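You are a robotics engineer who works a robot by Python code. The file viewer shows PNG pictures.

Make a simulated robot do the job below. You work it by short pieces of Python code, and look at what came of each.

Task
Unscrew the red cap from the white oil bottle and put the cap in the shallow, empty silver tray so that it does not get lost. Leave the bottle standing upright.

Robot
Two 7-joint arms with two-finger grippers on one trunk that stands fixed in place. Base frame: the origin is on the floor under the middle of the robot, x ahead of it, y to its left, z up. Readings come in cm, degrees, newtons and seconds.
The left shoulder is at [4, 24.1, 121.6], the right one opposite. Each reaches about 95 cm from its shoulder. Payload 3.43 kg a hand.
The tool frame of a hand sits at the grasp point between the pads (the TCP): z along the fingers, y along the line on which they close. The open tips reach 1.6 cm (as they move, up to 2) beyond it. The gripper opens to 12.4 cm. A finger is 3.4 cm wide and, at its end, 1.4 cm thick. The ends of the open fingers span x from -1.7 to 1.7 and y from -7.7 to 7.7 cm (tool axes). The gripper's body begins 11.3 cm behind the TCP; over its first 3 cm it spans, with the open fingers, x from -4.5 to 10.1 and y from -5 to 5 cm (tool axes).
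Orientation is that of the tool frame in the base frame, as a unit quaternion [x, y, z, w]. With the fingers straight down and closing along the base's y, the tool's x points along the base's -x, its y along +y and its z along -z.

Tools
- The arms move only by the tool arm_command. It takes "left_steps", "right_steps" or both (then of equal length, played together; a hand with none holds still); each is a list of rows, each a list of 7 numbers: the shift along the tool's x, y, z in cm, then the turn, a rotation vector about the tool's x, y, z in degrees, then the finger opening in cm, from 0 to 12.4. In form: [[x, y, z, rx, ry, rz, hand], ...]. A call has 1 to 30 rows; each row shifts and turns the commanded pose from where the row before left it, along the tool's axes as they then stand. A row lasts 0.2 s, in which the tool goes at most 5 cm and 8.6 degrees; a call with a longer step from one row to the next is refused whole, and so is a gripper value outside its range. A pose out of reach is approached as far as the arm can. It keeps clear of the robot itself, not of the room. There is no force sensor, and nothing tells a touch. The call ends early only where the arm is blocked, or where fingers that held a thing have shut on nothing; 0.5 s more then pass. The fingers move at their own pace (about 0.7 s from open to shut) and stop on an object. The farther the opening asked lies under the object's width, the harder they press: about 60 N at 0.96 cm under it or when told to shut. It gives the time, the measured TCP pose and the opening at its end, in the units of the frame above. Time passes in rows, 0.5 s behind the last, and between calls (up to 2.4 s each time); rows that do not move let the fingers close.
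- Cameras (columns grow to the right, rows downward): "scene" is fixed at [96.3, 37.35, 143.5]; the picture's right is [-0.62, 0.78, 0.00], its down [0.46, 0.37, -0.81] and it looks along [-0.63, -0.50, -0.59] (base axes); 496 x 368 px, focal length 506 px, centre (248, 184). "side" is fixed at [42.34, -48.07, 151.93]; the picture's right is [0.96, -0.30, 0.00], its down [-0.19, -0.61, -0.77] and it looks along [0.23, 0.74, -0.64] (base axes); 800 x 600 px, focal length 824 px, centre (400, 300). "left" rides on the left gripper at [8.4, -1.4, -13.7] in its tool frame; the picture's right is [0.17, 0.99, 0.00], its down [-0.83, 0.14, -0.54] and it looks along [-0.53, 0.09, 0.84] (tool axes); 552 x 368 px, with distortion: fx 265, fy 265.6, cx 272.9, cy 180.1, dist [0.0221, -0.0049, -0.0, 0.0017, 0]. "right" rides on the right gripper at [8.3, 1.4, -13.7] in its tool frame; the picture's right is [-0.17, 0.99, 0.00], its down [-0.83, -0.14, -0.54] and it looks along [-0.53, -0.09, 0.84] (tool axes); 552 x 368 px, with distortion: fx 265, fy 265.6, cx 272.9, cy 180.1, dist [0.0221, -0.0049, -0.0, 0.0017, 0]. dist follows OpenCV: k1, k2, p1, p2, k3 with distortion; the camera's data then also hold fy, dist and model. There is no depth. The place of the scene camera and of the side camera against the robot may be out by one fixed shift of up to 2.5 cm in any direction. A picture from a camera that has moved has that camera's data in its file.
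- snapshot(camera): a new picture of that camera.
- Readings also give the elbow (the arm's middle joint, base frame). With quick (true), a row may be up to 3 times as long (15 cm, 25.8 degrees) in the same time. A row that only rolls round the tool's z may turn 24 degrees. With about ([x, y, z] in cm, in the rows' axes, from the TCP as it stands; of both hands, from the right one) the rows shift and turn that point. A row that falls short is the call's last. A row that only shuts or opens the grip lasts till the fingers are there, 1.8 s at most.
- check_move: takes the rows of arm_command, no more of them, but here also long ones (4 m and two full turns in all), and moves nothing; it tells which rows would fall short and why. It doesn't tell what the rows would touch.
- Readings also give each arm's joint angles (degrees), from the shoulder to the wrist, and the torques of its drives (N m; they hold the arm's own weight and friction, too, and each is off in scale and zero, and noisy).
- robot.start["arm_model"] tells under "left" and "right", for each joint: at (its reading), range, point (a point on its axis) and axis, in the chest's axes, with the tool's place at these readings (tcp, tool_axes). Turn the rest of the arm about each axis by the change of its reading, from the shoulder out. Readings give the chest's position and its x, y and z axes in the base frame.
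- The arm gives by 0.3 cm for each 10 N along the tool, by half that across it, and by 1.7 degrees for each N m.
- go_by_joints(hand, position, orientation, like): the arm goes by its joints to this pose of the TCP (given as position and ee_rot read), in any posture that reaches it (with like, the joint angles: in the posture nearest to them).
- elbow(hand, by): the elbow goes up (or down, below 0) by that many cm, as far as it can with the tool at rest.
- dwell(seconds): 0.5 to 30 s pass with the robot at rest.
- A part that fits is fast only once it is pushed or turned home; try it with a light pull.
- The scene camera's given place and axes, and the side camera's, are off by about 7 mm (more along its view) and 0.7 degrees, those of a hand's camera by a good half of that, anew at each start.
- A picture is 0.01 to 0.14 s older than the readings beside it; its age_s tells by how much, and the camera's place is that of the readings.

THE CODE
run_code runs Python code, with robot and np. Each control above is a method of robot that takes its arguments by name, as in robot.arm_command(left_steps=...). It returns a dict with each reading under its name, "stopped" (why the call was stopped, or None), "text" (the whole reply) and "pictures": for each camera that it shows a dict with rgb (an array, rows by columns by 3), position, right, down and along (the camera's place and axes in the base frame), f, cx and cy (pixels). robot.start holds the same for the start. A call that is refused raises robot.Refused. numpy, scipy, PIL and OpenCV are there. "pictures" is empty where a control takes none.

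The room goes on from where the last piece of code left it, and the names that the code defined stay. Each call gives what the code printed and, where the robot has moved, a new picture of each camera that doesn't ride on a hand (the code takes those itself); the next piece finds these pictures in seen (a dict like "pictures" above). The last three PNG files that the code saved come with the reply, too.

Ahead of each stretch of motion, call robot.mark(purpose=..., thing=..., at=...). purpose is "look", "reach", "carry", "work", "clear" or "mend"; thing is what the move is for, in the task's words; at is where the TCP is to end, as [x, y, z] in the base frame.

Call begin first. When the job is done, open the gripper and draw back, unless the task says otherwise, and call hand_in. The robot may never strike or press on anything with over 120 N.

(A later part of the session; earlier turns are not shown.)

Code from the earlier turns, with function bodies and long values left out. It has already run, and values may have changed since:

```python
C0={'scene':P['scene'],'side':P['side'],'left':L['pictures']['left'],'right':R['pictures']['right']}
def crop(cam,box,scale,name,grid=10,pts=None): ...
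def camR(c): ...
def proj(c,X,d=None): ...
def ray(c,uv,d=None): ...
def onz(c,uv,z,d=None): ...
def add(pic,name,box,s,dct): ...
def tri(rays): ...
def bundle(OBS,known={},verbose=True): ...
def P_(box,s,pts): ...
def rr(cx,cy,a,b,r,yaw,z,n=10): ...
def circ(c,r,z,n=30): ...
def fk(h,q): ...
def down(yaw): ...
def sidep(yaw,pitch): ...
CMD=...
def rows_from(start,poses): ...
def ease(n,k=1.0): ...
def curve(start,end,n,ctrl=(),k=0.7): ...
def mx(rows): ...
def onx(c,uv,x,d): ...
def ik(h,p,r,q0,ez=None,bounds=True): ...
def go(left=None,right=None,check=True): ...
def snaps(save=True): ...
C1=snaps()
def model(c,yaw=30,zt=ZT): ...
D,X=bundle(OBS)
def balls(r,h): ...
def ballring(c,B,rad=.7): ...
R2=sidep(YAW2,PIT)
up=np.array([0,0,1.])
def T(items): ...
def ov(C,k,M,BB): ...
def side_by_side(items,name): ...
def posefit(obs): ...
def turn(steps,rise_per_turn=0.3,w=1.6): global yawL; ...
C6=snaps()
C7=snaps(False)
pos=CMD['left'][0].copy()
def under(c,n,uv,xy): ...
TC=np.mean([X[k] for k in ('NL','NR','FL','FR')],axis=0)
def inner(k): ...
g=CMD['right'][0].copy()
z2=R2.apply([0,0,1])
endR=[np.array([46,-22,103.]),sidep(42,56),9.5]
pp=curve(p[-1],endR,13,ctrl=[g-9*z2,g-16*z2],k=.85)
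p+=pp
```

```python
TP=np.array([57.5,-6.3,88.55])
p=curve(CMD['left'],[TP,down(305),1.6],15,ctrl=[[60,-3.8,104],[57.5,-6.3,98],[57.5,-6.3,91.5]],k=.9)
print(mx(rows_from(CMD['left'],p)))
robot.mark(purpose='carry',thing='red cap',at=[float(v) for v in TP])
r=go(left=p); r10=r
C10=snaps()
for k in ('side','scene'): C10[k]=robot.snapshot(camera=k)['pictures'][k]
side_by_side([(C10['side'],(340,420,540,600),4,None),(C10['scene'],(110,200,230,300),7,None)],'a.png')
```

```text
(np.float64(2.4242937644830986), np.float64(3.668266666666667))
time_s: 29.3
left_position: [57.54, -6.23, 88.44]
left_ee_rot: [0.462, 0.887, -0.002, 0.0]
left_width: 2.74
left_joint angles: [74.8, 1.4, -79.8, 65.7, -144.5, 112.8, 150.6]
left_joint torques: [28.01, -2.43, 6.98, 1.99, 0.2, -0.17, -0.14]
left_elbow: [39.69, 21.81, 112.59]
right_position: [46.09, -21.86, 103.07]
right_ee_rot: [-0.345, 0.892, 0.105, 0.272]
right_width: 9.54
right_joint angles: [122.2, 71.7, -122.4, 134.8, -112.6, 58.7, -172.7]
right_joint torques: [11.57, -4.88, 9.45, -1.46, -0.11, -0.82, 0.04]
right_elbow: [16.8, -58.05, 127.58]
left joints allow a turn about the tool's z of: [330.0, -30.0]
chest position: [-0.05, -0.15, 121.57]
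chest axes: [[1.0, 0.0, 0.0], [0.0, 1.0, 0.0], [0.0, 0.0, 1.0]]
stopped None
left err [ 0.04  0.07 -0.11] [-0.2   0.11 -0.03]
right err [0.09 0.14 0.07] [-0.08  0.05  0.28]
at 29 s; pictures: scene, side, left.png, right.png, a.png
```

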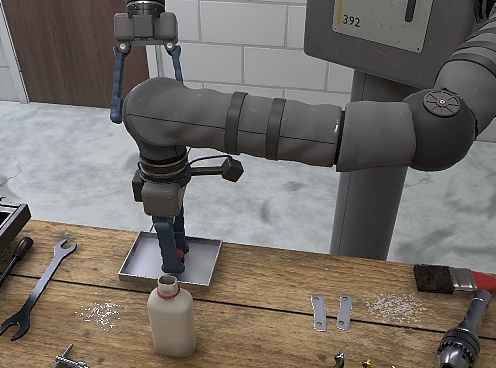

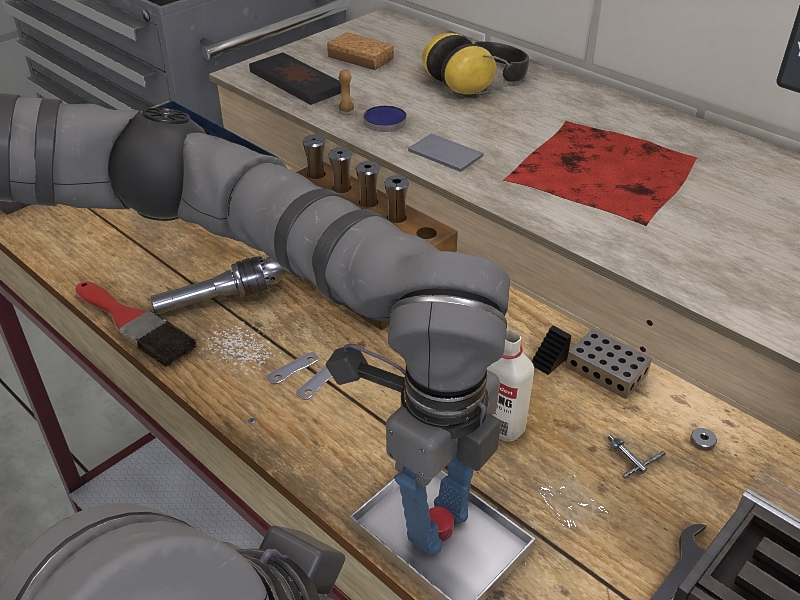

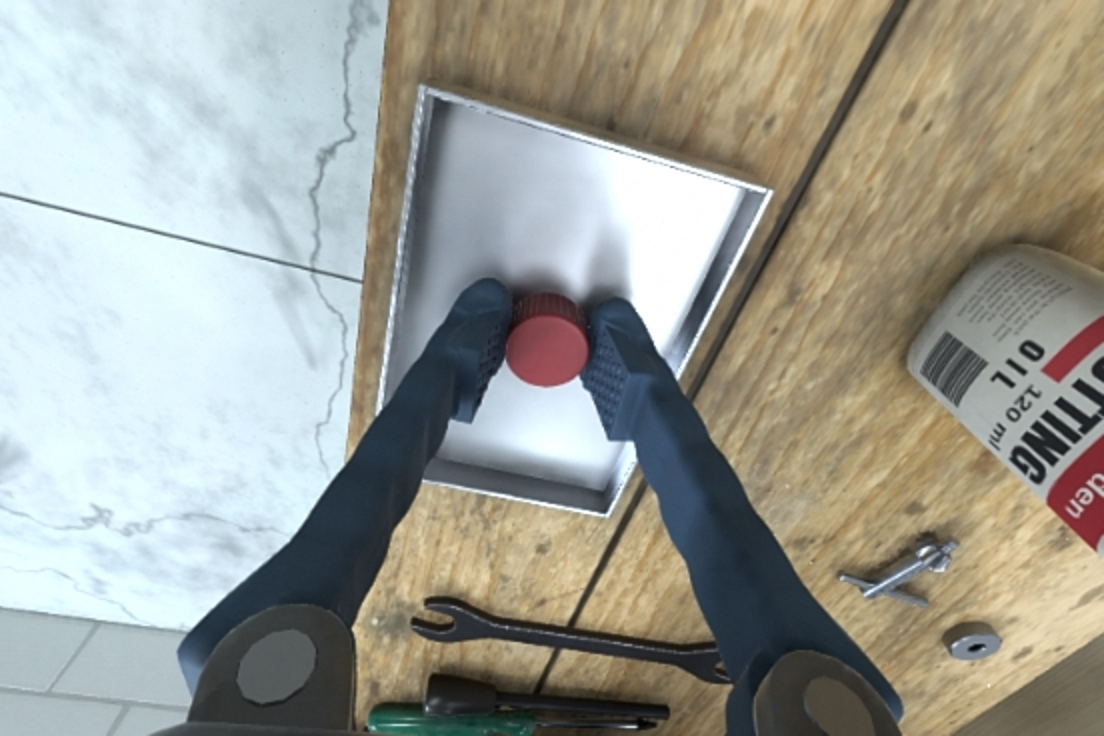

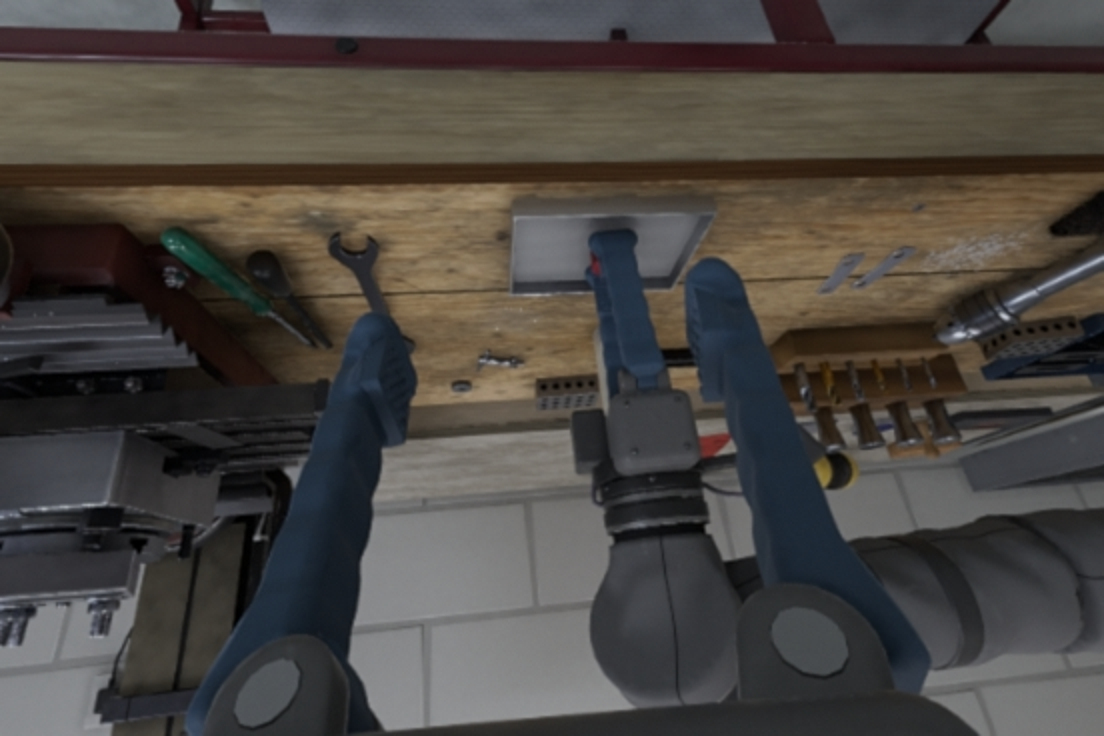

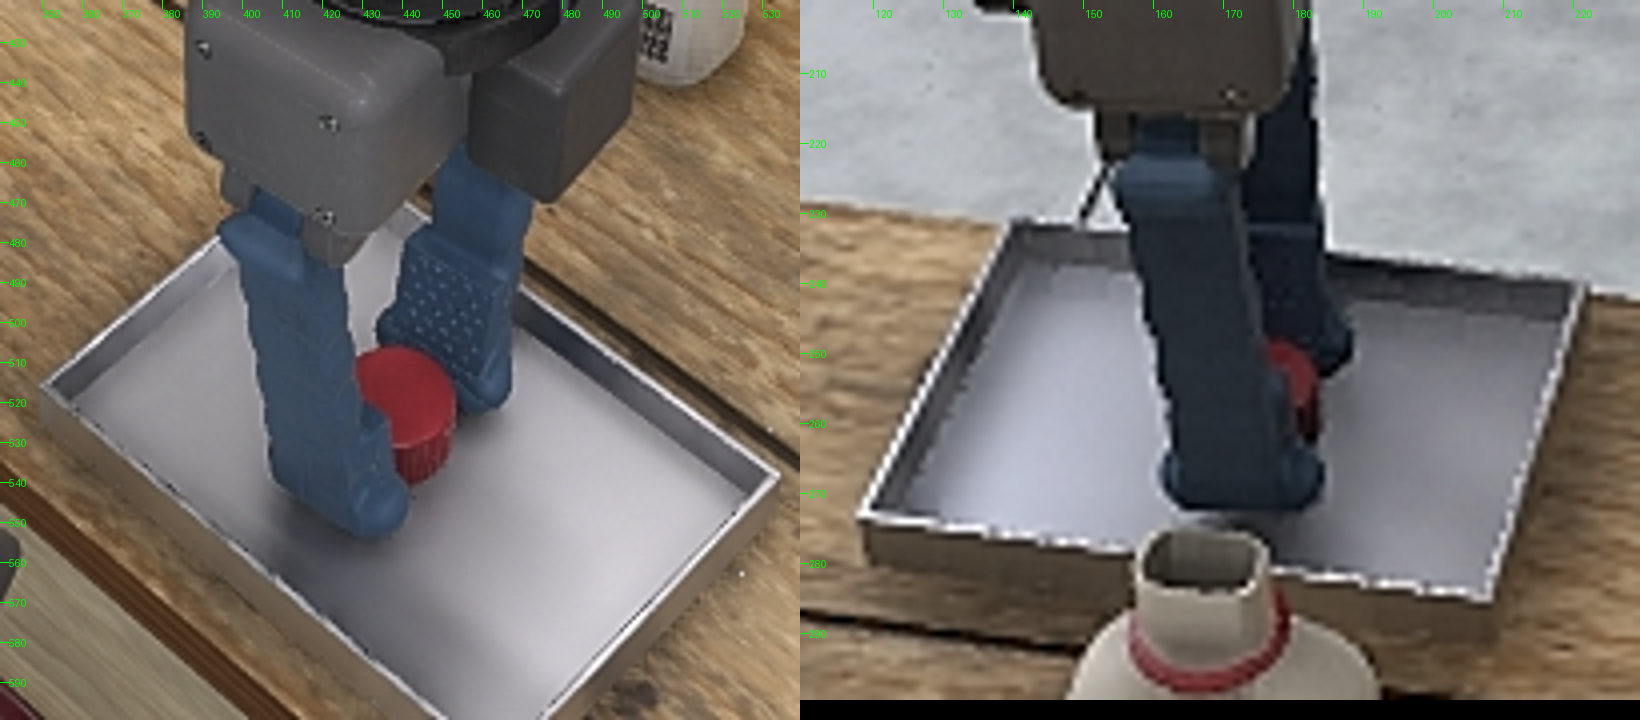

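```python
Rt=down(305); T2=TP-.25*up
robot.mark(purpose='carry',thing='red cap',at=[float(v) for v in T2])
r=go(left=[[T2,Rt,1.6]])
endL=[np.array([50,3,107.]),down(305),8.0]
p=[[T2,Rt,3.0],[T2+.1*up,Rt,4.2],[T2+.2*up,Rt,4.2]]
pp=curve(p[-1],endL,11,ctrl=[T2+7*up,T2+15*up],k=.85)
for i,q in enumerate(pp): q[2]=4.2 if q[0][2]<93 else min(8.0,pp[i-1][2]+1.0)
robot.mark(purpose='clear',thing='red cap',at=[float(v) for v in endL[0]])
r=go(left=p+pp)
C11=snaps()
for k in ('side','scene'): C11[k]=robot.snapshot(camera=k)['pictures'][k]
side_by_side([(C11['side'],(340,310,560,600),3,None),(C11['scene'],(110,220,230,368),6,None)],'a.png')
```

```text
time_s: 29.9
left_position: [57.44, -6.22, 88.37]
left_ee_rot: [0.462, 0.887, -0.002, 0.0]
left_width: 2.74
left_joint angles: [74.7, 1.4, -79.8, 65.6, -144.6, 112.6, 150.6]
left_joint torques: [27.95, -2.37, 7.05, 2.11, 0.15, -0.18, -0.09]
left_elbow: [39.48, 22.3, 112.52]
right_position: [46.09, -21.87, 103.07]
right_ee_rot: [-0.345, 0.892, 0.105, 0.272]
right_width: 9.54
right_joint angles: [122.2, 71.7, -122.4, 134.8, -112.6, 58.7, -172.7]
right_joint torques: [11.62, -4.92, 9.52, -1.28, -0.12, -0.82, 0.03]
right_elbow: [16.8, -58.05, 127.58]
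left joints allow a turn about the tool's z of: [330.0, -30.0]
chest position: [-0.05, -0.15, 121.57]
chest axes: [[1.0, 0.0, 0.0], [0.0, 1.0, 0.0], [0.0, 0.0, 1.0]]
stopped None
left err [-0.06  0.08  0.07] [-0.2   0.11 -0.03]
right err [0.09 0.13 0.07] [-0.08  0.05  0.28]
time_s: 33.7
left_position: [50.06, 3.15, 107.13]
left_ee_rot: [0.461, 0.888, 0.001, -0.001]
left_width: 7.99
left_joint angles: [91.4, 19.8, -75.7, 95.7, -135.4, 132.0, 153.3]
left_joint torques: [26.56, -0.42, 8.03, -0.13, 0.27, 0.05, -0.16]
left_elbow: [39.3, 33.78, 122.86]
right_position: [46.09, -21.86, 103.07]
right_ee_rot: [-0.345, 0.892, 0.105, 0.272]
right_width: 9.54
right_joint angles: [122.2, 71.7, -122.4, 134.8, -112.6, 58.7, -172.7]
right_joint torques: [12.12, -5.34, 9.43, -1.41, -0.19, -0.7, 0.12]
right_elbow: [16.8, -58.05, 127.58]
left joints allow a turn about the tool's z of: [330.0, -30.0]
chest position: [-0.05, -0.15, 121.57]
chest axes: [[1.0, 0.0, 0.0], [0.0, 1.0, 0.0], [0.0, 0.0, 1.0]]
stopped None
left err [0.06 0.15 0.13] [0.15 0.05 0.13]
right err [0.09 0.14 0.07] [-0.08  0.05  0.28]
at 34 s; pictures: scene, side, left.png, right.png, a.png
```

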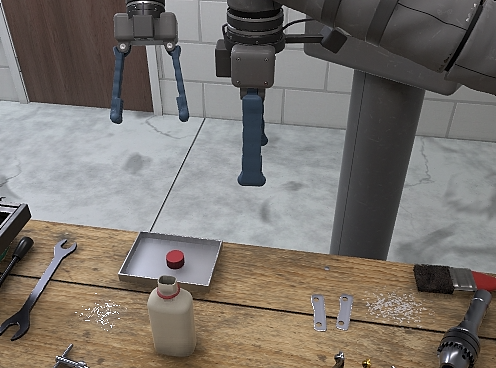

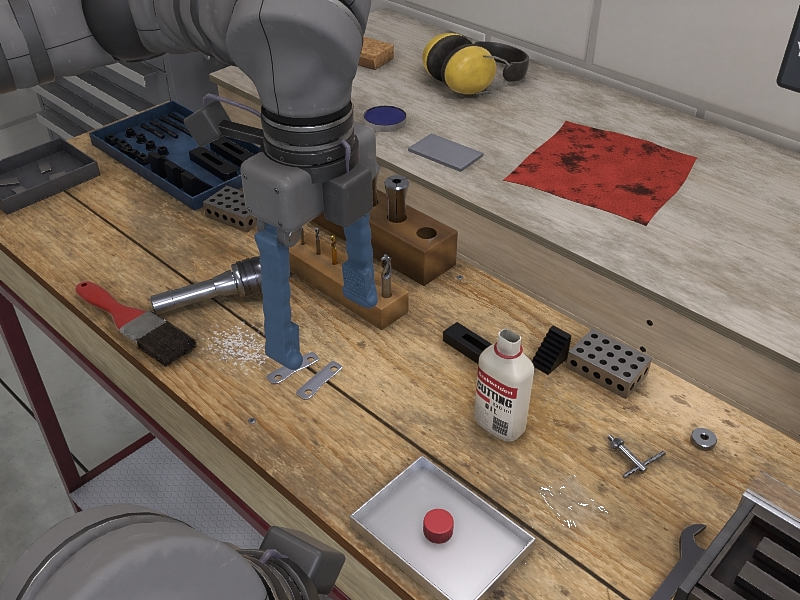

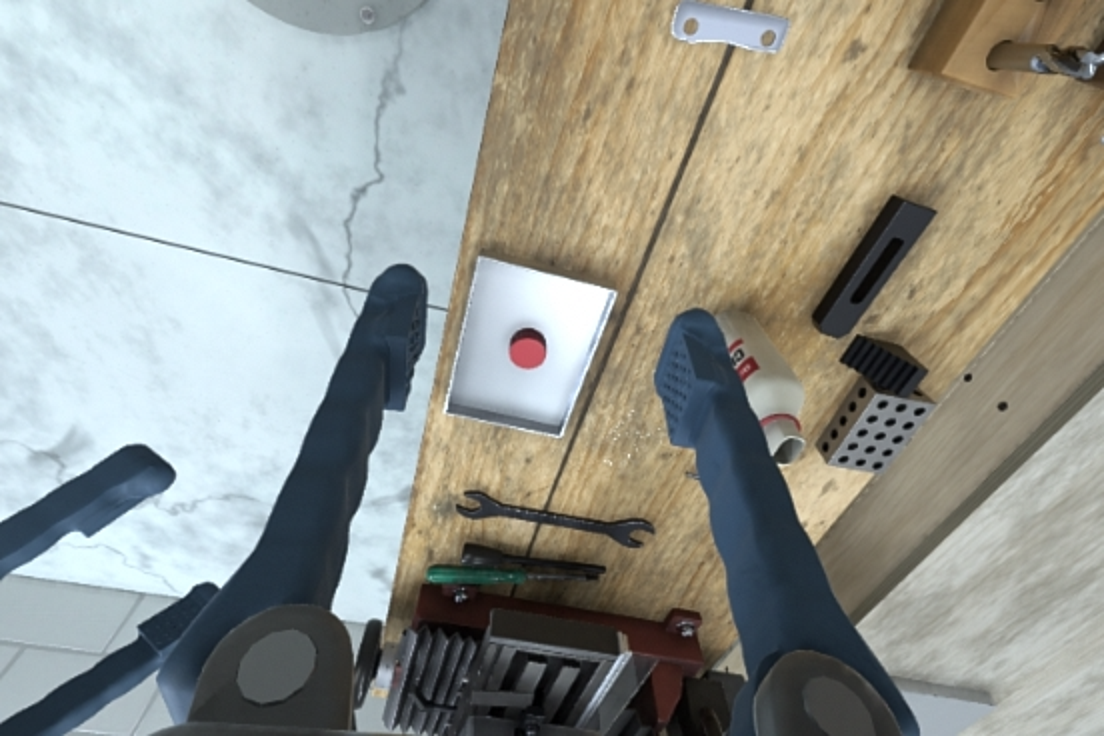

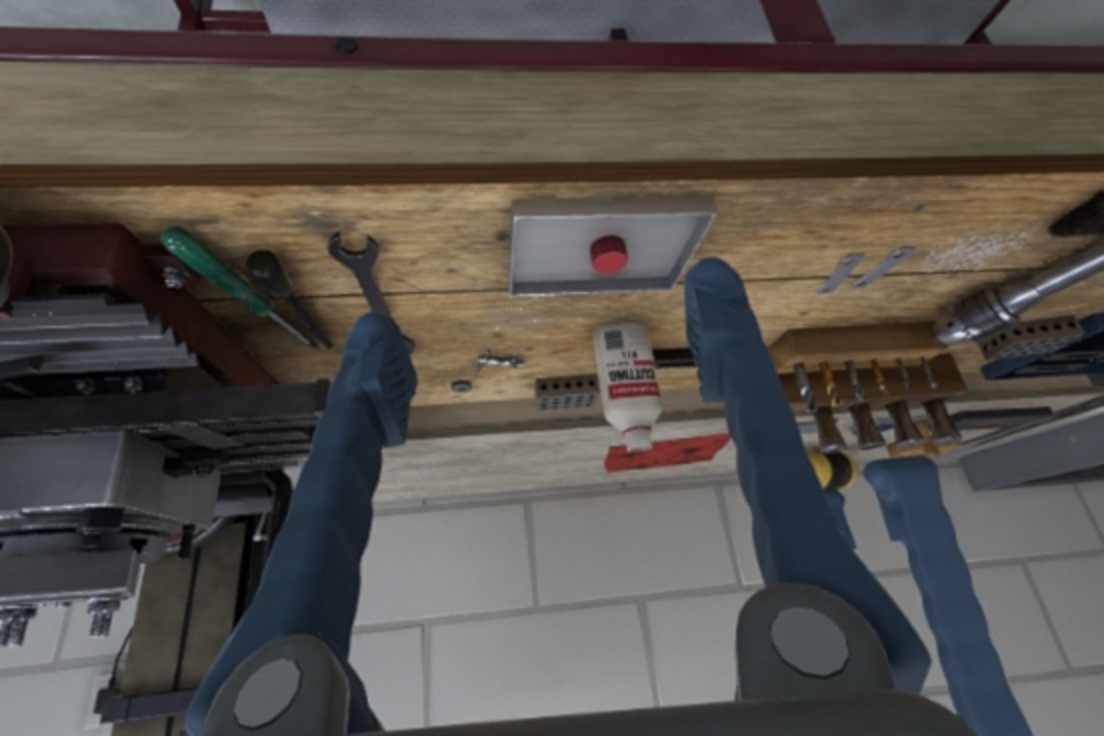

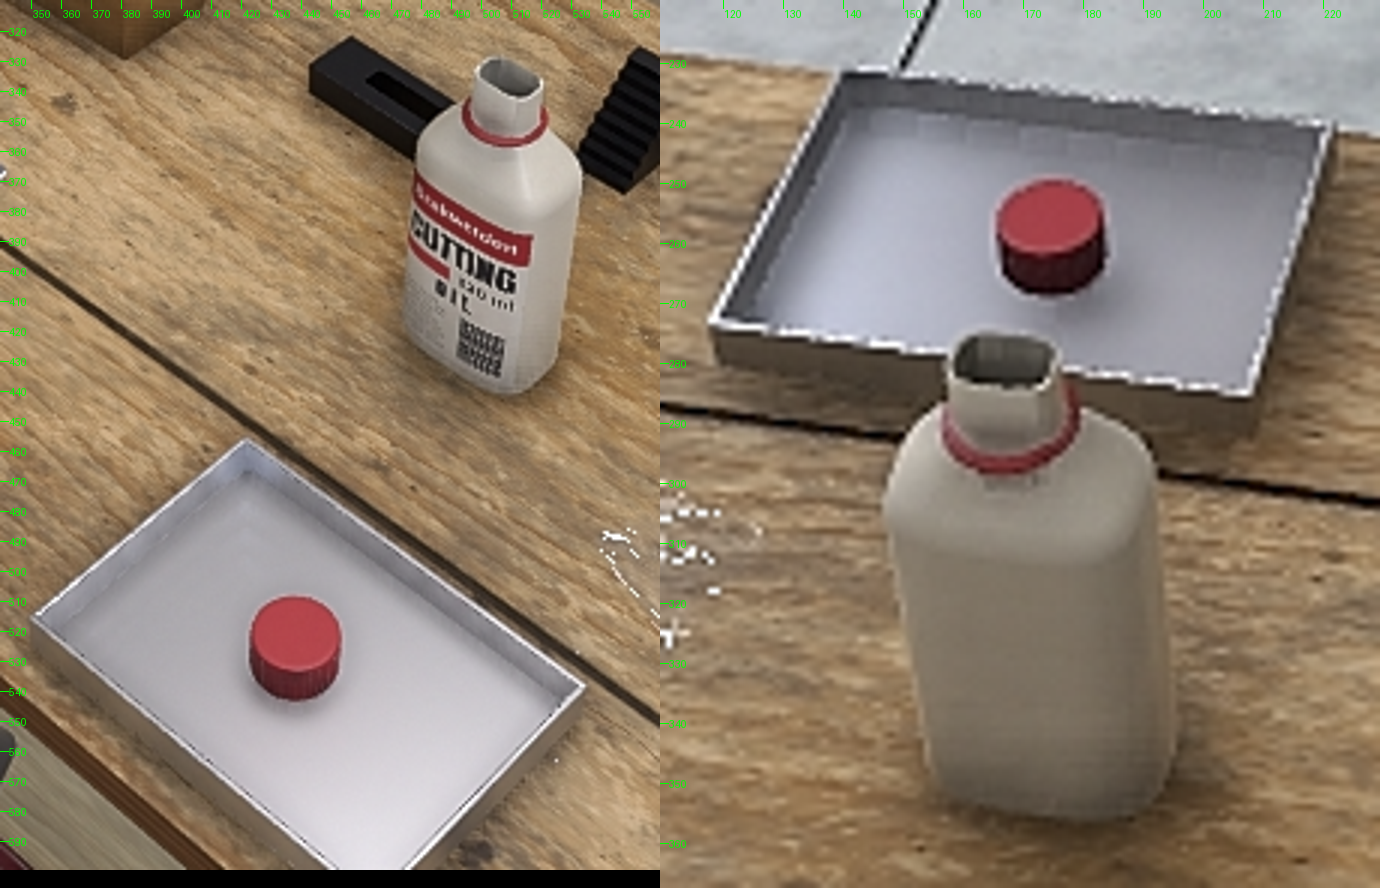

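Request:
hand_in()

```text
Handed in.
```

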